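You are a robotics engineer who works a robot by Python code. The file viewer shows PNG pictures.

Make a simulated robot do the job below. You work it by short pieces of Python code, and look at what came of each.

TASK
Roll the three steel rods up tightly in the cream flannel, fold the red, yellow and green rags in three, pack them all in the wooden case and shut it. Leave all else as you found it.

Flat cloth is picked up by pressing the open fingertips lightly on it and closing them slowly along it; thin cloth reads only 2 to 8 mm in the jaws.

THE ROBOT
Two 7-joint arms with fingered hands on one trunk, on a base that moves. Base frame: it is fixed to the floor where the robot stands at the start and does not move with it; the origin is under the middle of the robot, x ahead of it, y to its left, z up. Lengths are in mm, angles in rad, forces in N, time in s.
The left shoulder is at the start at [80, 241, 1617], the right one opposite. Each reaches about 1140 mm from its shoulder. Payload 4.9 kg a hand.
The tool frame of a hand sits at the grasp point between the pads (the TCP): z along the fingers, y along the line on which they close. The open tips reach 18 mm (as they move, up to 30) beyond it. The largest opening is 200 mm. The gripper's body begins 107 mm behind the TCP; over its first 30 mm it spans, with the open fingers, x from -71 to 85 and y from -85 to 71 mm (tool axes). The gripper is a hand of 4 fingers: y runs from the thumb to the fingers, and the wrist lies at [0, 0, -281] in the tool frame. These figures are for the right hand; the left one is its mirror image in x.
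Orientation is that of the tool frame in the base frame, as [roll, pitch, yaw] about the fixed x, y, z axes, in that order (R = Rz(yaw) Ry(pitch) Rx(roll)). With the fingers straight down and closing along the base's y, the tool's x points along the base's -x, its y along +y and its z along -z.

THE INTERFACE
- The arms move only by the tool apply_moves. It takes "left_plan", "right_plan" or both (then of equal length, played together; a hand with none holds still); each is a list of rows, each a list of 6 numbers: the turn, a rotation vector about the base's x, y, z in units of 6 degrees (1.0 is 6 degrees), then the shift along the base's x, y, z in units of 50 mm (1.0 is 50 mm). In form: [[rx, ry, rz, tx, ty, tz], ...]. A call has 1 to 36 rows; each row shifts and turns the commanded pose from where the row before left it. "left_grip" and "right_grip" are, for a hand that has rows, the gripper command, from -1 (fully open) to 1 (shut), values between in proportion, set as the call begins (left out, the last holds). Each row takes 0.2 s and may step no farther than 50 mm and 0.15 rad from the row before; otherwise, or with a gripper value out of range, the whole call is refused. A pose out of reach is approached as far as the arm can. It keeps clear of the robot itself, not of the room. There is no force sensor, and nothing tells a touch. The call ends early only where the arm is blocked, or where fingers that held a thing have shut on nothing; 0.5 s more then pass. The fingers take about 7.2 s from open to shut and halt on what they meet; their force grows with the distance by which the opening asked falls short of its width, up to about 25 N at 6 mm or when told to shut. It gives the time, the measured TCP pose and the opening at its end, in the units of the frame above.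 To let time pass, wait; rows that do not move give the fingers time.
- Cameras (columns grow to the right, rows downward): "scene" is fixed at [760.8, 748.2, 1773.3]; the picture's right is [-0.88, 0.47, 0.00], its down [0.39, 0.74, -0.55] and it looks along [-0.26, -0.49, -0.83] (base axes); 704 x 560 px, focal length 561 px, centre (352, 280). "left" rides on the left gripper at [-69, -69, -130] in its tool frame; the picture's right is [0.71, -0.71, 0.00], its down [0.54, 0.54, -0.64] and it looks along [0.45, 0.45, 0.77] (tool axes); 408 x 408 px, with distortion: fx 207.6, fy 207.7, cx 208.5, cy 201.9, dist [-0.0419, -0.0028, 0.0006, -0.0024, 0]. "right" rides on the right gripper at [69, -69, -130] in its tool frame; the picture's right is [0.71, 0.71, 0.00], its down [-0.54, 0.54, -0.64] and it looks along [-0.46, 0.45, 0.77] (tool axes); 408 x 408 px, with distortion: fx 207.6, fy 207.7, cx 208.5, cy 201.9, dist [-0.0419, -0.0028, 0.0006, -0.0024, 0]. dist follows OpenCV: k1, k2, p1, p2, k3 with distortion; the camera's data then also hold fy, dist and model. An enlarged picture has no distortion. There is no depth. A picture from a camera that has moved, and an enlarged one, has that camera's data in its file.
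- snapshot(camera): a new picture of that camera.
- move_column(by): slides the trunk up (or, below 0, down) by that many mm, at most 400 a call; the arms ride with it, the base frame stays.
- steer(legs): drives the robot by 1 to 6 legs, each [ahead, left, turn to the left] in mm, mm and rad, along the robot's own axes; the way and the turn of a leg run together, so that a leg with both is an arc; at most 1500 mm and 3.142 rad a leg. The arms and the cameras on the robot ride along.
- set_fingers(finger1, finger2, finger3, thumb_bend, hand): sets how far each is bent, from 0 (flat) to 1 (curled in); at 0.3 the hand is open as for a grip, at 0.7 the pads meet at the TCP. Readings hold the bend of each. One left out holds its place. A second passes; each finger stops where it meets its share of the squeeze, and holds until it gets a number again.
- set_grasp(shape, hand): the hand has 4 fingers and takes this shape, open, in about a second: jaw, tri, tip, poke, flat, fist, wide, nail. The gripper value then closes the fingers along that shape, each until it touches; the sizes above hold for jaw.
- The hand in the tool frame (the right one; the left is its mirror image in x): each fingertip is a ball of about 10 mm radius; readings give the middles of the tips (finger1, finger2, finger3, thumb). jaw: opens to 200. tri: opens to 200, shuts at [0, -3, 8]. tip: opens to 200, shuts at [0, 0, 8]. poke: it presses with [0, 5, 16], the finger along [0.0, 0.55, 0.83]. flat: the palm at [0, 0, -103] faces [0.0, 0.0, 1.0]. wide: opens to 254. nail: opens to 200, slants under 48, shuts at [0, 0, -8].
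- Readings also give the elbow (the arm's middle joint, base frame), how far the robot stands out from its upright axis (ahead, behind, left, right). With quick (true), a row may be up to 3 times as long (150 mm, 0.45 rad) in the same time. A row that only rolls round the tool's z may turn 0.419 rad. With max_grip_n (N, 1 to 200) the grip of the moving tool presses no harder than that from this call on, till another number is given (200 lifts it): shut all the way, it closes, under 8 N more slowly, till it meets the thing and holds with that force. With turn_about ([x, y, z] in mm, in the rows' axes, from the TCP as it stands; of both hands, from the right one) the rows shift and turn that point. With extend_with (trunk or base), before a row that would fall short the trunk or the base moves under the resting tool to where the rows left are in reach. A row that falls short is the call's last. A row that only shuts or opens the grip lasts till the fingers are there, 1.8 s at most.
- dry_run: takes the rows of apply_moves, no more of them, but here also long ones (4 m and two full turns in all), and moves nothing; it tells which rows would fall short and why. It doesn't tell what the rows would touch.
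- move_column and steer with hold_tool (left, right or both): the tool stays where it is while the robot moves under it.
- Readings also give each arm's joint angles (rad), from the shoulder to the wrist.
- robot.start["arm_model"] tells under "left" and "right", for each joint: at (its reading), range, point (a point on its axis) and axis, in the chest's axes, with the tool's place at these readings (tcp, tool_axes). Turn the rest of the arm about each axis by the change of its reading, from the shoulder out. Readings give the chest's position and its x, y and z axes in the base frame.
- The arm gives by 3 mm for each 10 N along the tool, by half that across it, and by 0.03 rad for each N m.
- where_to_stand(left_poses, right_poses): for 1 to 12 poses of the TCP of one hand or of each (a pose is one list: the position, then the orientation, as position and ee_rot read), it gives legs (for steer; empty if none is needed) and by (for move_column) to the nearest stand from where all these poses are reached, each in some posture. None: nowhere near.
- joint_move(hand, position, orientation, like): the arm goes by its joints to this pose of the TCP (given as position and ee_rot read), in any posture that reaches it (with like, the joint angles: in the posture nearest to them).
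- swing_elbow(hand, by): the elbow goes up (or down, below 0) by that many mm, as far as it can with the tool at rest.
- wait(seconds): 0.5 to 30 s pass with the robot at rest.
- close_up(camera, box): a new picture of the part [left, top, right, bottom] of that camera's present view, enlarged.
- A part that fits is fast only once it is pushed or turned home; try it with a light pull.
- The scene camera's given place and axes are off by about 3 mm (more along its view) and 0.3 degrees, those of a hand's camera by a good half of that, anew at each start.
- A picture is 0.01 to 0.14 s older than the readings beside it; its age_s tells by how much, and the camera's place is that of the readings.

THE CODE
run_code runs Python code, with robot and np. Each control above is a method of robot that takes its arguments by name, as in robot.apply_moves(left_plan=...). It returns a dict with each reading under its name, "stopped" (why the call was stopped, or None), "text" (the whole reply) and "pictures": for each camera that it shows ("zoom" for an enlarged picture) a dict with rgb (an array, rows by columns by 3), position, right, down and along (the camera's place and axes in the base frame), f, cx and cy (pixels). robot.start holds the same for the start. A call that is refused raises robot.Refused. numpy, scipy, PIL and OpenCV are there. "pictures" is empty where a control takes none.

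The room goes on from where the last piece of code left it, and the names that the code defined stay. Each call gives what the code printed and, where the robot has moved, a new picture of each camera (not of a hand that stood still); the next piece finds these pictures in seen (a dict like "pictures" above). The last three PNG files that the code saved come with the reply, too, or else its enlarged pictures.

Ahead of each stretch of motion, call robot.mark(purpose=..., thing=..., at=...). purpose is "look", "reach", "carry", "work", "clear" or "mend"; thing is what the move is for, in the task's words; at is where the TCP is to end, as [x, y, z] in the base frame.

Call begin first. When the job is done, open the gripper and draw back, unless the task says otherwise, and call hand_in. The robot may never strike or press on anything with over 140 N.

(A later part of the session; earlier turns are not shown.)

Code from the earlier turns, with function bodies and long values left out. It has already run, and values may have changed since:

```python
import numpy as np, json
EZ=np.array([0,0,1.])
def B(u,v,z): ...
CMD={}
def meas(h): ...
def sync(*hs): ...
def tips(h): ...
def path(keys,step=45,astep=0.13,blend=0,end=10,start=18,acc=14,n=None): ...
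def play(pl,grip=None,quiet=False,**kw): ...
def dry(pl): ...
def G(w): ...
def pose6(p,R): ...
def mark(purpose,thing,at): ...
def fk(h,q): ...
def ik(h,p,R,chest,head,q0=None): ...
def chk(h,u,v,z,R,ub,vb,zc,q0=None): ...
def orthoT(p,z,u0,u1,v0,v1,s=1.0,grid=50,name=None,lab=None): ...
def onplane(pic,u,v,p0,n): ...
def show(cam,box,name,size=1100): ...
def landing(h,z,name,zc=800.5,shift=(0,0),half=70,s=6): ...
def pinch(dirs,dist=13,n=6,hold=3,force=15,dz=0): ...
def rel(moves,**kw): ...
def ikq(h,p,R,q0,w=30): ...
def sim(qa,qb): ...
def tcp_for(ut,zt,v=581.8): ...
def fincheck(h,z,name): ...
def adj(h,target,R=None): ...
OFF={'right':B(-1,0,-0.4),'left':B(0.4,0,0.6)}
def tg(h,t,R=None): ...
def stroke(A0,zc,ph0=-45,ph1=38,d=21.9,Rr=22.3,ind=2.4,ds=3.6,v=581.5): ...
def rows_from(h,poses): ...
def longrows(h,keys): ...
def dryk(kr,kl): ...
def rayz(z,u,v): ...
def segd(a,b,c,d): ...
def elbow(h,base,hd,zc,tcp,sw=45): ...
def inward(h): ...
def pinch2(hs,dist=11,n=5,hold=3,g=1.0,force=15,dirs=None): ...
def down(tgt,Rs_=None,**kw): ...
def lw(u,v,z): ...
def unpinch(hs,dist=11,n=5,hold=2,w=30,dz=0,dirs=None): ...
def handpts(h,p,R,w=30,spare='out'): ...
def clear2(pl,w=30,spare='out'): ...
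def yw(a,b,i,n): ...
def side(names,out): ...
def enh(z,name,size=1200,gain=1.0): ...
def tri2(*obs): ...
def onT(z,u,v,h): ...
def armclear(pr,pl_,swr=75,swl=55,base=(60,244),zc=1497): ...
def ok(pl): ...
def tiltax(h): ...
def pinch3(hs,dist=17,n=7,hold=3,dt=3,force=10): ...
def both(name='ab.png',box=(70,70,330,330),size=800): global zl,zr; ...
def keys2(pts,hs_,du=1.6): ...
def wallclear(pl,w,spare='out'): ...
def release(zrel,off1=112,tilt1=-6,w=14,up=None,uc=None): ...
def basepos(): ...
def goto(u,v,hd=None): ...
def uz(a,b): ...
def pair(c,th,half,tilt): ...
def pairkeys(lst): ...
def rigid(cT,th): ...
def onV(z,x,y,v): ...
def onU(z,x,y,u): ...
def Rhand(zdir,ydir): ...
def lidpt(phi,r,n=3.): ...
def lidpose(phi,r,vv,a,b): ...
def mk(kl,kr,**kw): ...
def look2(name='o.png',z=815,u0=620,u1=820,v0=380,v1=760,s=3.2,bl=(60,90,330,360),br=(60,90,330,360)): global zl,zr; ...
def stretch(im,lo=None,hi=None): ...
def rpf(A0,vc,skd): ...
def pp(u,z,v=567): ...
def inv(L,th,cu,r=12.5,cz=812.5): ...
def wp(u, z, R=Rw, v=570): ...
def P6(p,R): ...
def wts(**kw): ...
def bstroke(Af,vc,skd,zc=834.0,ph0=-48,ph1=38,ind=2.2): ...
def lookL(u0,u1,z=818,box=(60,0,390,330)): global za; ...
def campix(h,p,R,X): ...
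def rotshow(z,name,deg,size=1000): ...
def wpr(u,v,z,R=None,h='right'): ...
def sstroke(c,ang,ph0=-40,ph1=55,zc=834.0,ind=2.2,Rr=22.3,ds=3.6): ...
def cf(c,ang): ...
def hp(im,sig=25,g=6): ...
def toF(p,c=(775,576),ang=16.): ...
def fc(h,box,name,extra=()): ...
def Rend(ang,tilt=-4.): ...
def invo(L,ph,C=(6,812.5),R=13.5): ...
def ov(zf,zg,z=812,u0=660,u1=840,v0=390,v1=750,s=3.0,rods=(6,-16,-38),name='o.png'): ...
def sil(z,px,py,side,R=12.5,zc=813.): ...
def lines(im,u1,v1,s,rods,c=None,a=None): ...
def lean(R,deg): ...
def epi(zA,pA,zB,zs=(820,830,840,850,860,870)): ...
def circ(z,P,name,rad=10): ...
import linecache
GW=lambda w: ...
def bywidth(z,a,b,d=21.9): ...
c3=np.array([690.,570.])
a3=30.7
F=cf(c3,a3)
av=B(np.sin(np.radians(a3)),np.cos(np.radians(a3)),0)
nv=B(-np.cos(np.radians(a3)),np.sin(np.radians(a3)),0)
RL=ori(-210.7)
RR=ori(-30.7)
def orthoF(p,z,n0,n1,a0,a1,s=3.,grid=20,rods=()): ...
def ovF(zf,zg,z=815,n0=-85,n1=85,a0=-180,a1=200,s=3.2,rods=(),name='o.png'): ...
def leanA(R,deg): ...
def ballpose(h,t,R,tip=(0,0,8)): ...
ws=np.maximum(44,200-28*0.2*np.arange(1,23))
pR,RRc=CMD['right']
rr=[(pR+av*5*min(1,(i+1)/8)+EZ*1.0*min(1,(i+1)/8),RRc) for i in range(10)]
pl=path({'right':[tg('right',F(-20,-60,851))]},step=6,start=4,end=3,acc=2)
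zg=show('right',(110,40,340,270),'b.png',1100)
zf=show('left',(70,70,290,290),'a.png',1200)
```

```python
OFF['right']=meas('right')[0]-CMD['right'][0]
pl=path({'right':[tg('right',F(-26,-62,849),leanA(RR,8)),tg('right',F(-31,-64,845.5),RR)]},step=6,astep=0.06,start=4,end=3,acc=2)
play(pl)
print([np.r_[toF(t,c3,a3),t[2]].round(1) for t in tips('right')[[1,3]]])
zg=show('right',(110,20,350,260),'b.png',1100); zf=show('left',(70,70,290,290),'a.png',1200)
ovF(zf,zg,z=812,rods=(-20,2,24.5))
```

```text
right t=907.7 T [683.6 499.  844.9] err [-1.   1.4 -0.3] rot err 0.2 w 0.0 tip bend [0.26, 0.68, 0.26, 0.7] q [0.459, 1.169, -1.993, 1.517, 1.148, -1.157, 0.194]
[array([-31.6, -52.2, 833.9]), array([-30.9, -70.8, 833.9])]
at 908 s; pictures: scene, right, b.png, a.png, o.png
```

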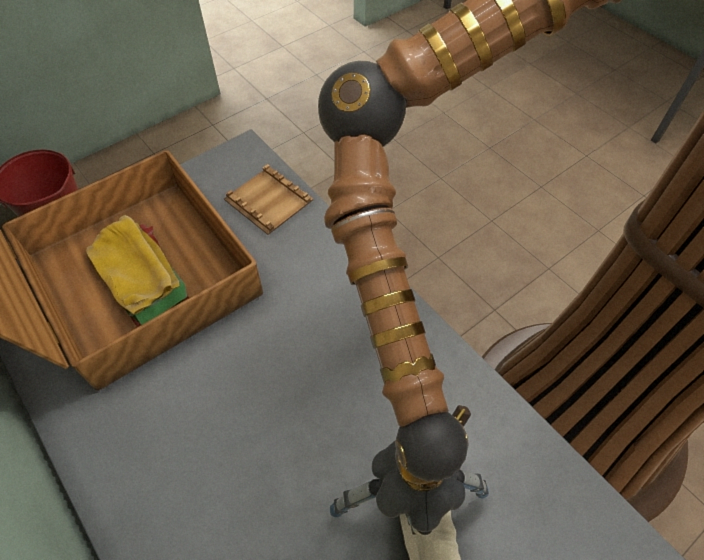

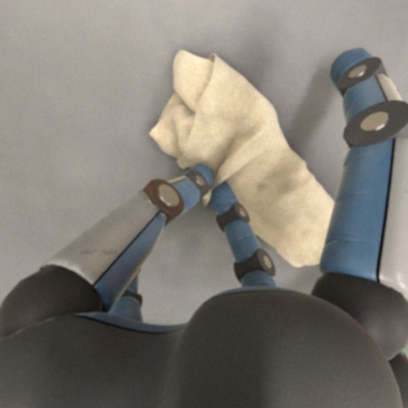

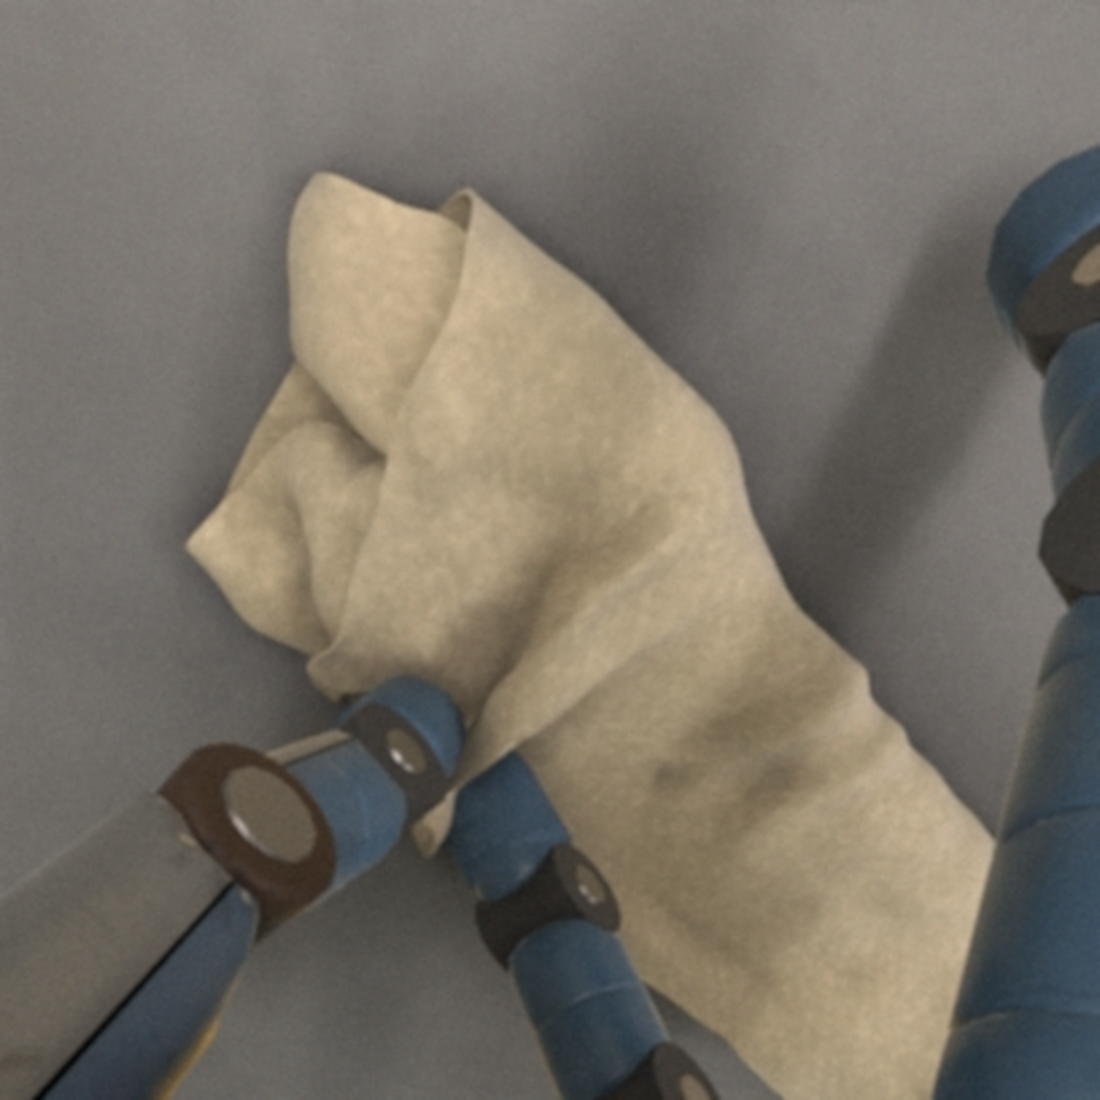

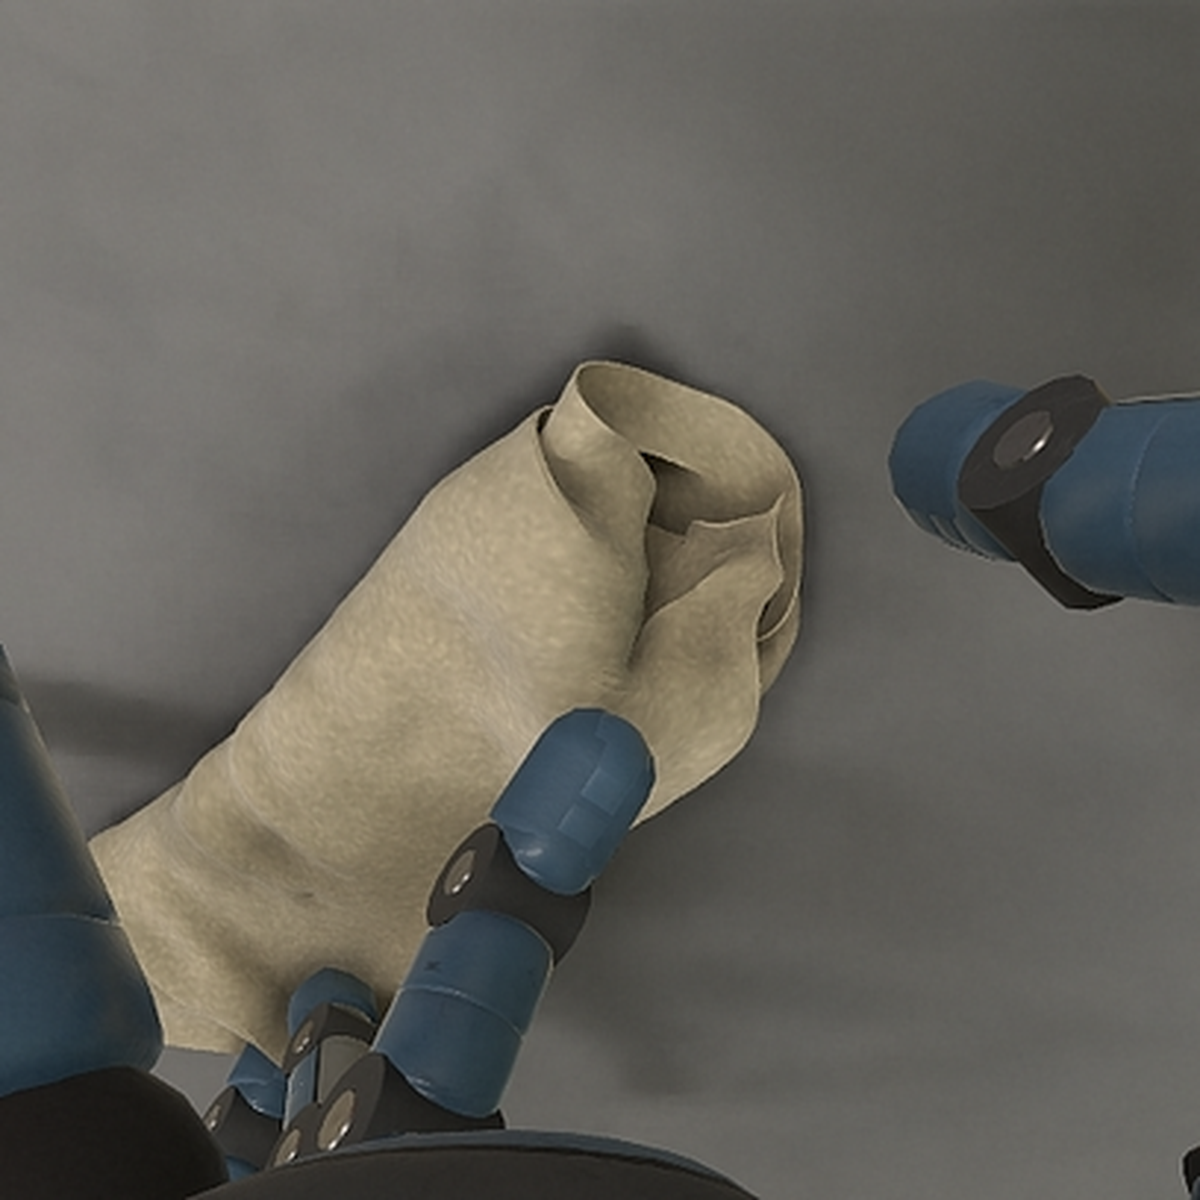

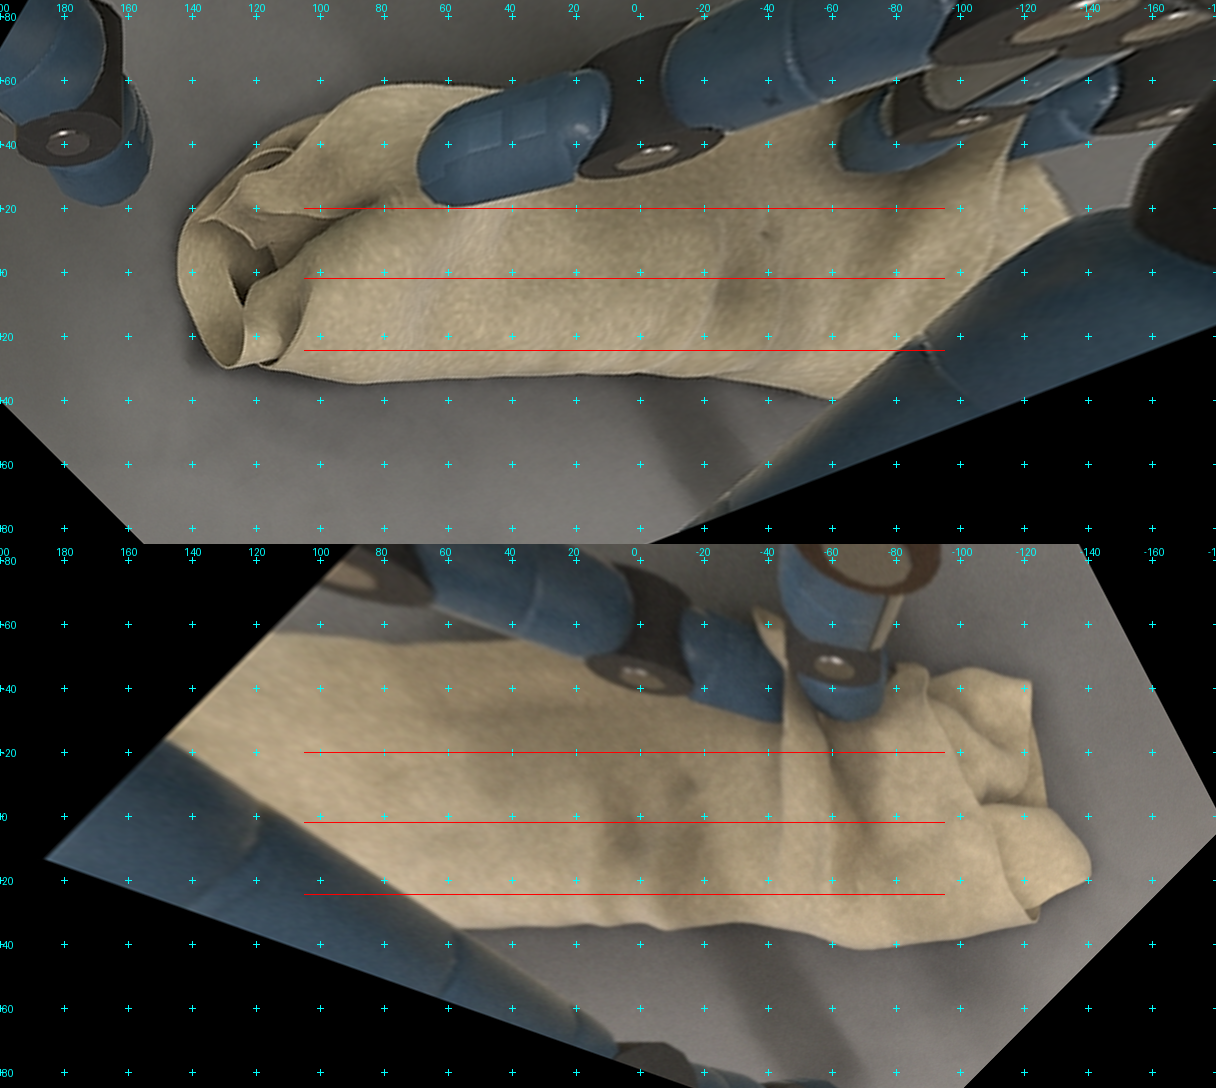

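```python
OFF['right']=meas('right')[0]-CMD['right'][0]
rr=[tg('right',F(n,a,z),RR) for n,a,z in ((-31,-62.5,845),(-31,-62.5,845),(-28,-62.5,844),(-25,-63,842),(-24,-64,840.5),(-24,-66,840),(-24,-68,840),(-24,-70,840),(-24,-72,840),(-24,-74,840.5))]
play({'right':rr},grip={'right':G(48)})
print([np.r_[toF(t,c3,a3),t[2]].round(1) for t in tips('right')[[1,3]]])
zg=show('right',(110,20,350,260),'b.png',1100); zs=show('scene',(370,440,490,560),'c.png',1000)
```

```text
right t=910.0 T [673.3 493.4 841.4] err [-0.6  0.6  0.6] rot err 0.4 w 47.5 tip bend [0.0, 0.6, 0.0, 0.61] q [0.483, 1.162, -2.007, 1.548, 1.124, -1.155, 0.209]
[array([-23.7, -40.9, 833.7]), array([ -25.1, -108.1,  831.6])]
at 910 s; pictures: scene, right, b.png, c.png
```

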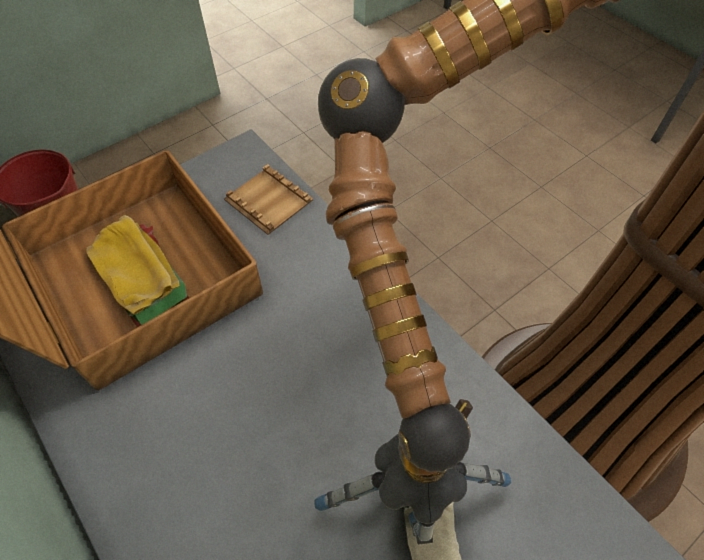

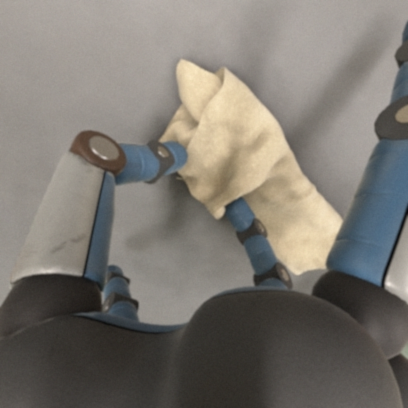

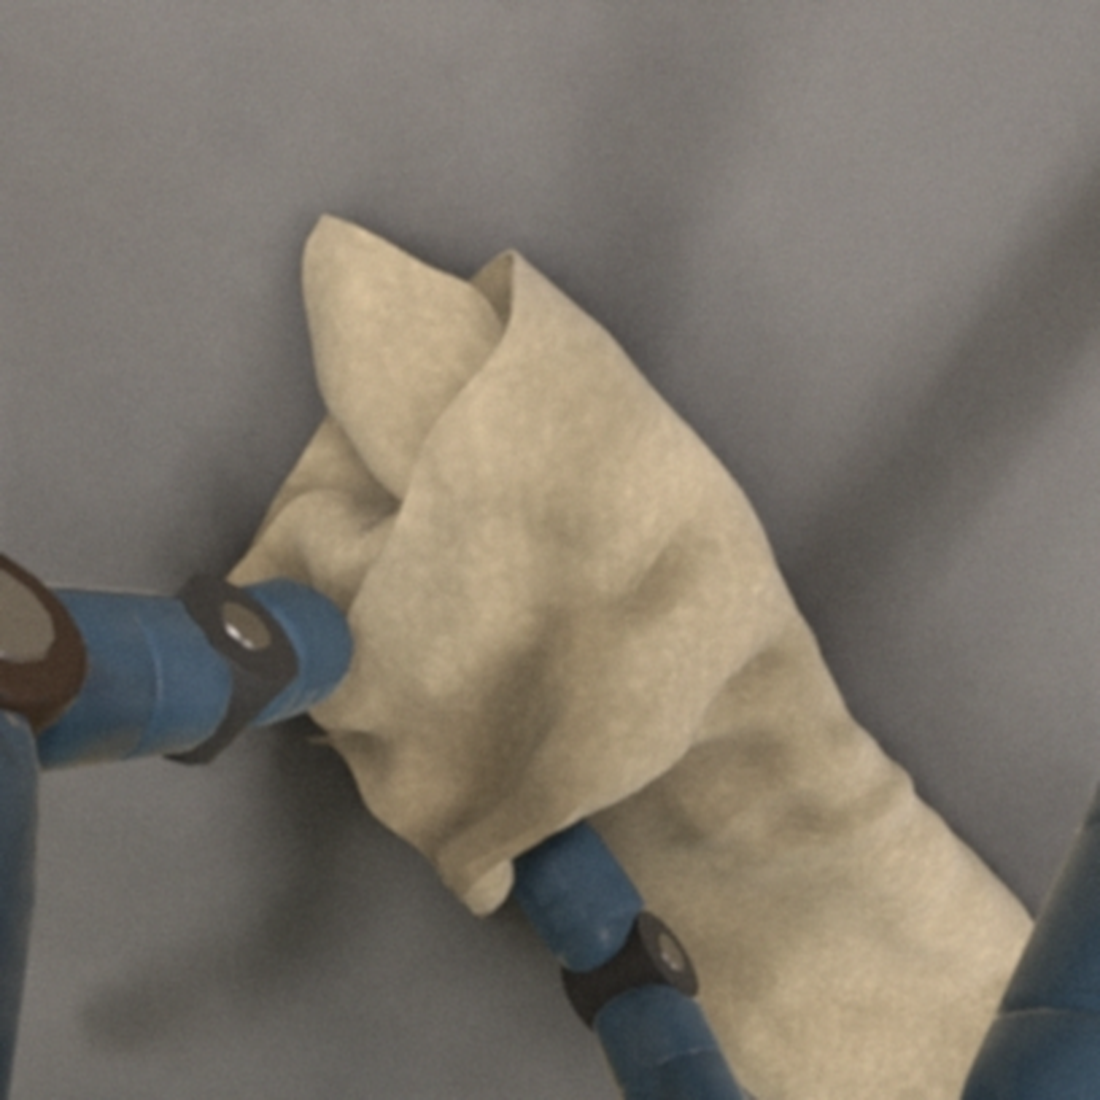

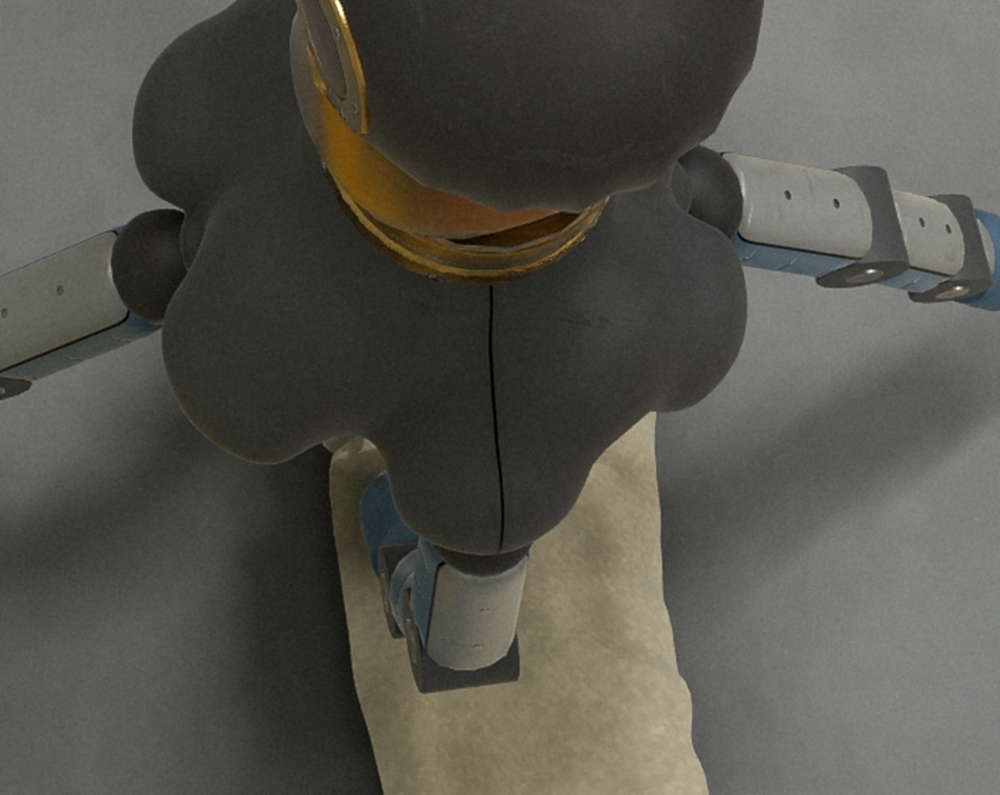

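```python
pl=path({'right':[tg('right',F(-21,-74,845),RR),tg('right',F(-17,-122,845),RR),tg('right',F(-20,-120,860),RR),tg('right',F(-26,-92,878),RR)]},step=12,start=4,end=8,acc=4,blend=3)
play(pl)
zg=show('right',(120,50,350,280),'b.png',1100); zf=show('left',(70,70,290,290),'a.png',1200)
ovF(zf,zg,z=814,rods=(-24,-2,20))
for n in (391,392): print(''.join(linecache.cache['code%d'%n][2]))
```

```text
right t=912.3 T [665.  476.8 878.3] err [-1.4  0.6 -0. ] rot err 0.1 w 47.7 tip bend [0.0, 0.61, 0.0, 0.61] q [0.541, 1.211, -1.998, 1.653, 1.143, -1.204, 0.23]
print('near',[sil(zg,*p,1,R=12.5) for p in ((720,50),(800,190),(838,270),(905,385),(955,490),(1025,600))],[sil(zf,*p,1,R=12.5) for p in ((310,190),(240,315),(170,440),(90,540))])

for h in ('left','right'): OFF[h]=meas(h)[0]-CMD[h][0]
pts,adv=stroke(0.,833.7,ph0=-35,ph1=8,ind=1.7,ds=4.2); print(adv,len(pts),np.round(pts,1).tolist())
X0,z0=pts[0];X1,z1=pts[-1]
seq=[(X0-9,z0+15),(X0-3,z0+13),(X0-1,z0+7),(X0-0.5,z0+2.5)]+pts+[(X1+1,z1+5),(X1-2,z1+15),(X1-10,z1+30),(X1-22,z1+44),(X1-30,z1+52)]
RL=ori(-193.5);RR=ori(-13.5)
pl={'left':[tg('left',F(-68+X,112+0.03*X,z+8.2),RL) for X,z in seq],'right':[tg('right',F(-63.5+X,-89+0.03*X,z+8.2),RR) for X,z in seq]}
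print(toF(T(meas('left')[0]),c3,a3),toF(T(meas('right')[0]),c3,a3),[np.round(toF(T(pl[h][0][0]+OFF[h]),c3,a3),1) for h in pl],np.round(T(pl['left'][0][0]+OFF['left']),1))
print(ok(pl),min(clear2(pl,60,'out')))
at 912 s; pictures: scene, right, b.png, a.png, o.png
```

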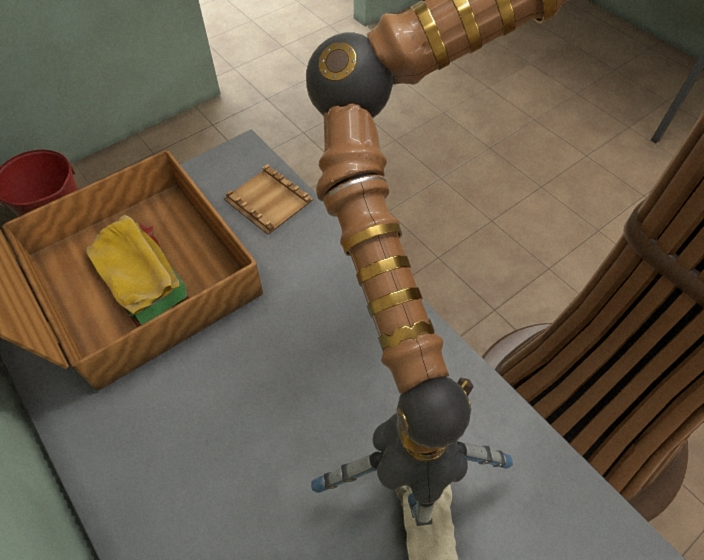

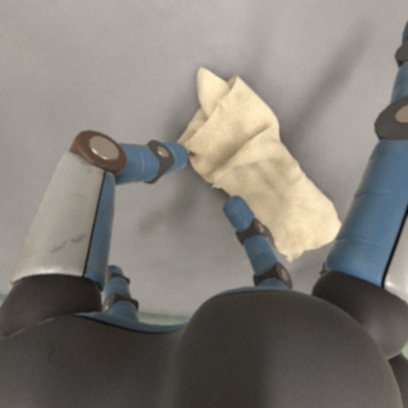

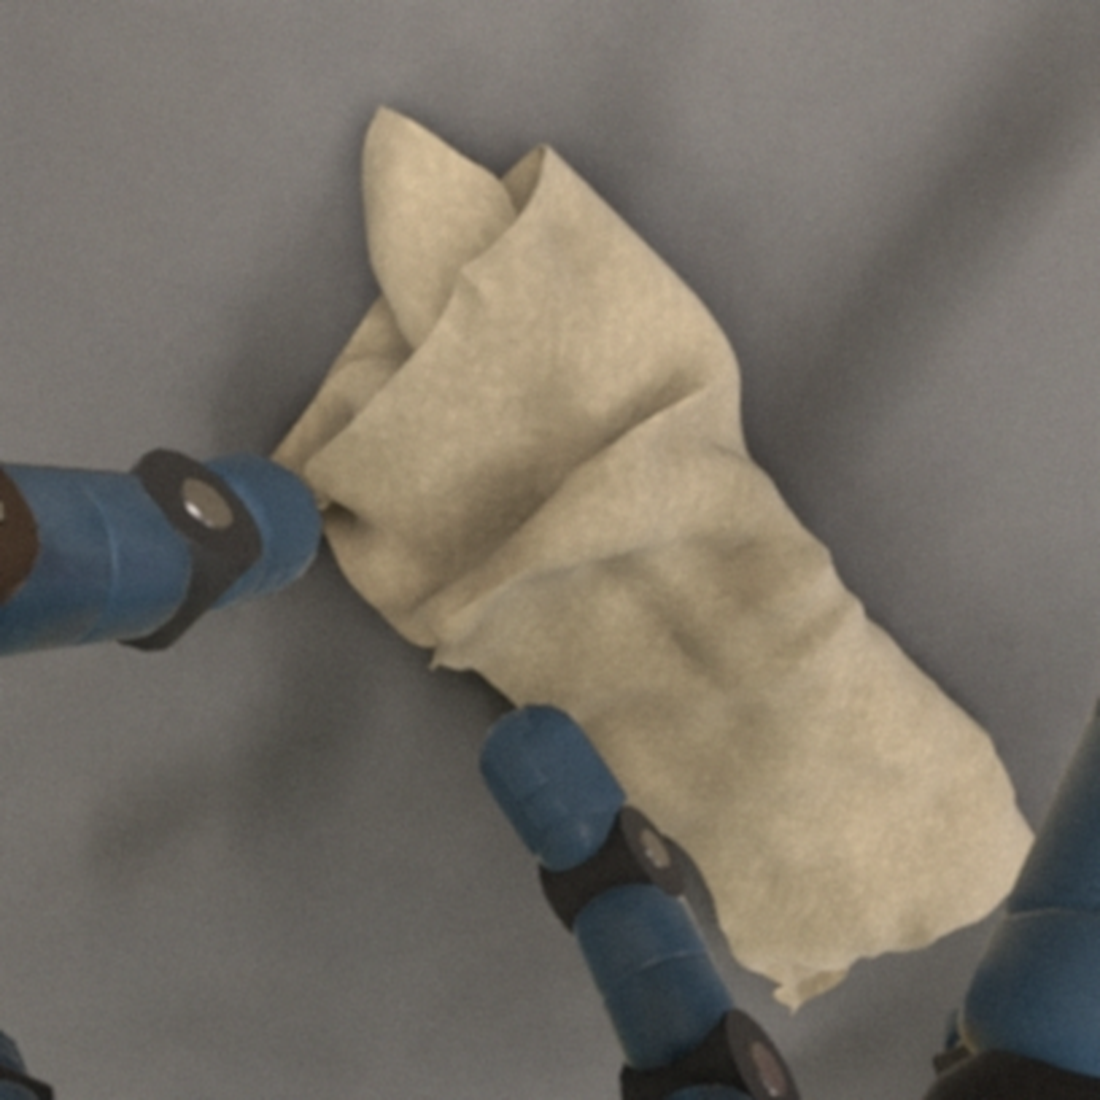

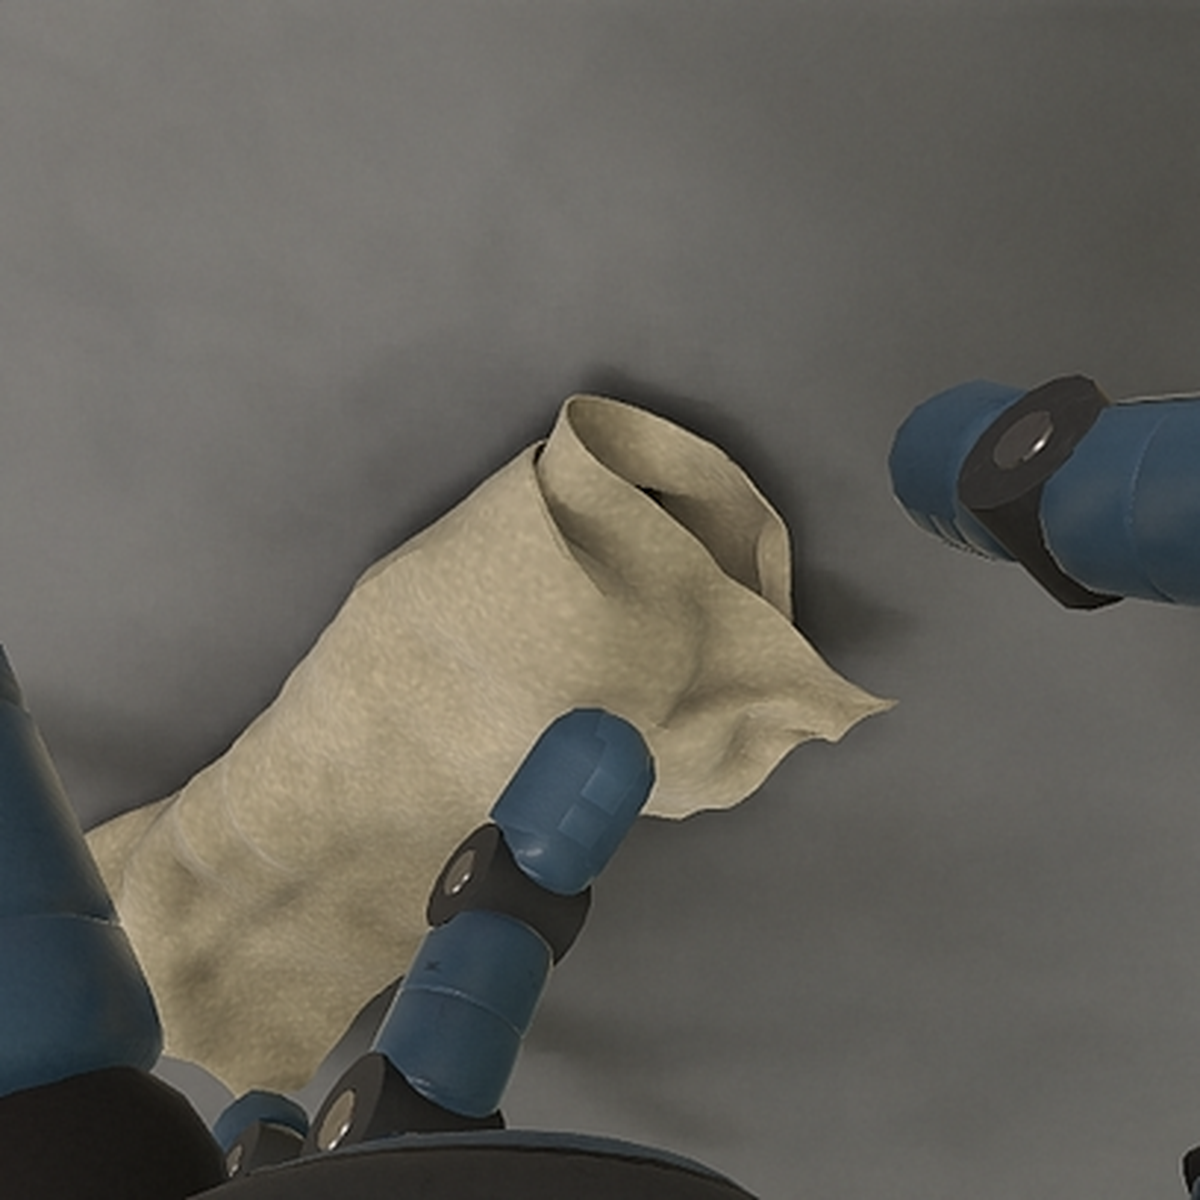

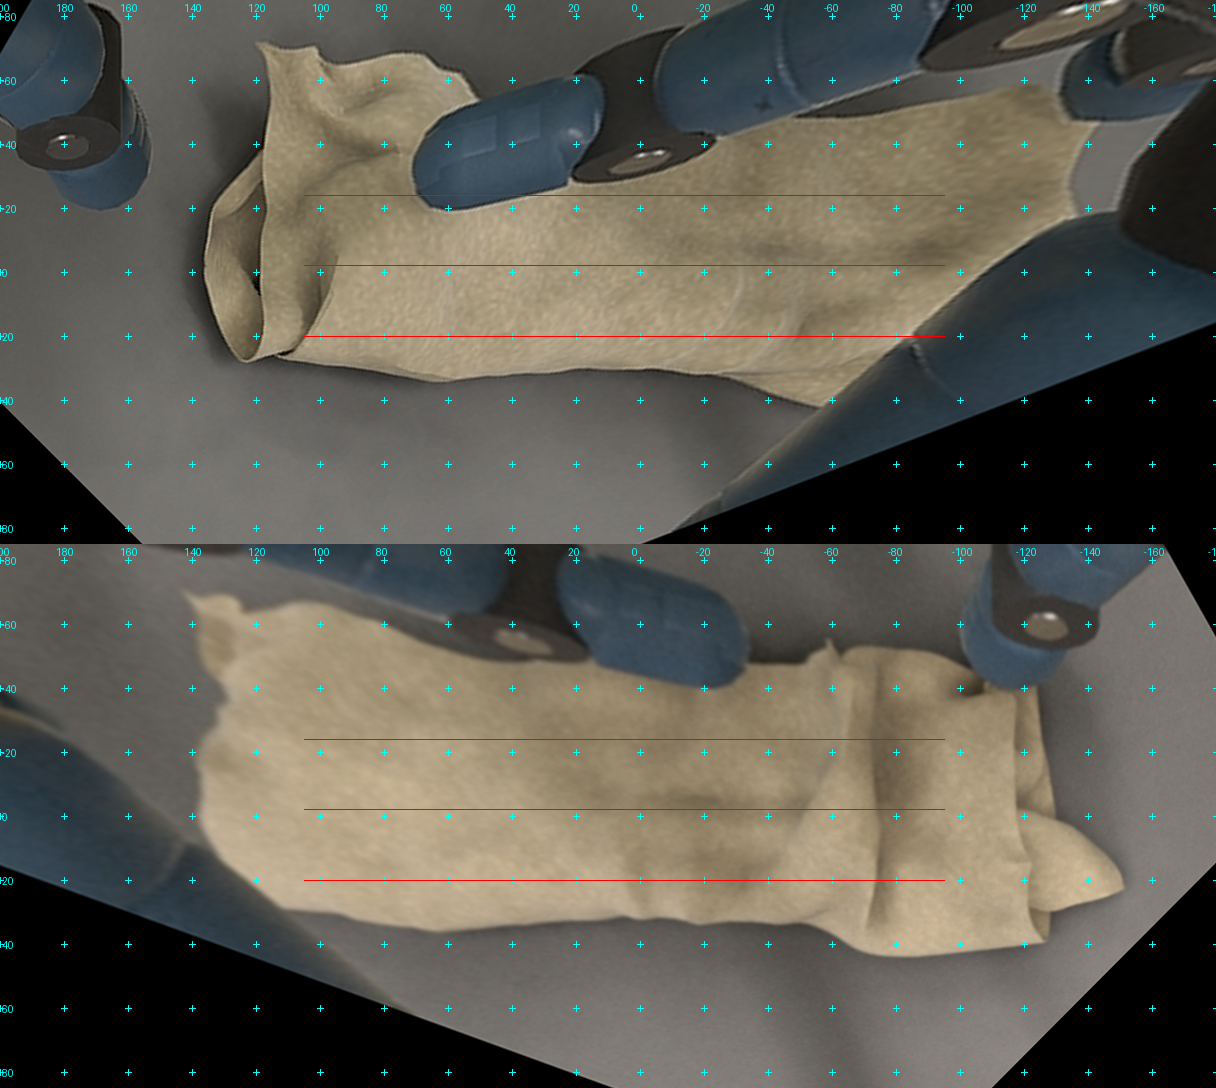

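```python
print('near L',[sil(zf,*p,1) for p in ((480,492),(420,538),(350,595),(280,695),(230,748),(175,795))],'R',[sil(zg,*p,1) for p in ((750,460),(790,510),(830,560),(865,615),(930,680),(990,738))])
def stroke2(zc,ph0,ph1,d=21.9,Rr=22.3,ind=1.7,ds=3.6):
    g=np.degrees(np.arcsin(d/2/Rr));segs=[(0,ph0,g),(1,-g,ph1)];X=[];x=0
    for k,a0,a1 in segs:
        for a in np.linspace(a0,a1,40):
            xx=x+Rr*np.radians(a-a0);aa=np.radians(a)
            z=zc-Rr*(1-np.cos(aa))*(0.5 if ((k>0 or a>0) and (k<1 or a<0)) else 1)
            X.append((xx,k*d+xx+Rr*np.sin(aa),z-ind))
        x+=Rr*np.radians(a1-a0)
    X=np.array(X);n=int(np.ceil(x/ds));xs=np.linspace(0,x,n+1)
    return [(np.interp(s,X[:,0],X[:,1]),np.interp(s,X[:,0],X[:,2])) for s in xs],x
for h in ('left','right'): OFF[h]=meas(h)[0]-CMD[h][0]
pts,adv=stroke2(833.9,-25,6,ind=1.6,ds=3.2); print(adv,np.round(pts,1).tolist())
X0,z0=pts[0];X1,z1=pts[-1]
N0=-26
pa=path({'left':[tg('left',F(N0+X0-2,104,862),RL),tg('left',F(N0+X0-1,100,z0+8+6),RL)],'right':[tg('right',F(N0+X0-2,-81,862),RR),tg('right',F(N0+X0-1,-78,z0+8+6),RR)]},step=16,start=8,end=5,acc=5,blend=5)
seq=[(X0-0.5,z0+2.5)]+pts+[(X1+1,z1+5),(X1,z1+15),(X1-5,z1+29),(X1-12,z1+42)]
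pl={'left':pa['left']+[tg('left',F(N0+X,100,z+8),RL) for X,z in seq],'right':pa['right']+[tg('right',F(N0+X,-78,z+8),RR) for X,z in seq]}
print(len(pl['left']),ok(pl),clear2(pl,50))
```

```text
near L [(15.5, 95.2), (18.0, 77.7), (20.8, 55.2), (17.3, 19.8), (17.5, -3.5), (19.5, -27.7)] R [(20.5, -49.6), (20.4, -32.9), (20.4, -14.9), (18.7, 5.0), (20.9, 35.1), (23.5, 65.4)]
34.95745076184251 [[-9.4, 830.2], [-3.3, 831.3], [3.0, 832.0], [9.3, 832.3], [15.7, 832.2], [22.0, 831.9], [28.1, 831.3], [34.1, 831.1], [40.2, 831.7], [46.5, 832.1], [52.8, 832.3], [59.2, 832.2]]
24 True [67, 57, 43, 30, 21, 18, 16, 16, 16, 16, 16, 16, 16, 16, 16, 16, 16, 16, 16, 16, 16, 16, 16, 16]
at 912 s; pictures: scene
```

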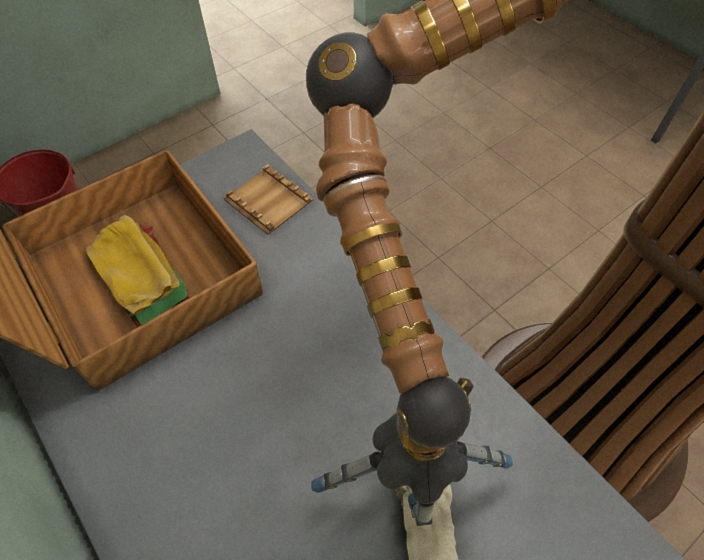

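```python
mark('work','cream flannel with the rods: roll it on',pl['left'][-1][0])
play(pl,grip={'left':G(48)})
zg=show('right',(120,50,350,280),'b.png',1100); zf=show('left',(50,60,280,290),'a.png',1200)
ovF(zf,zg,z=814,n0=-50,n1=110,rods=(9,31,53))
```

```text
left t=917.8 T [723.3 666.6 883. ] err [ 1.8 -0.9 -1.1] rot err 0.1 w 47.9 tip bend [0.0, 0.6, 0.0, 0.6] q [0.52, 1.346, -2.089, 1.531, 1.33, -1.056, -0.967]
right t=917.8 T [632.3 513.5 882.6] err [-1.   0.4  0.4] rot err 0.2 w 47.2 tip bend [0.0, 0.6, 0.0, 0.61] q [0.497, 1.196, -1.995, 1.716, 1.107, -1.237, 0.337]
at 918 s; pictures: scene, right, left, b.png, a.png, o.png
```

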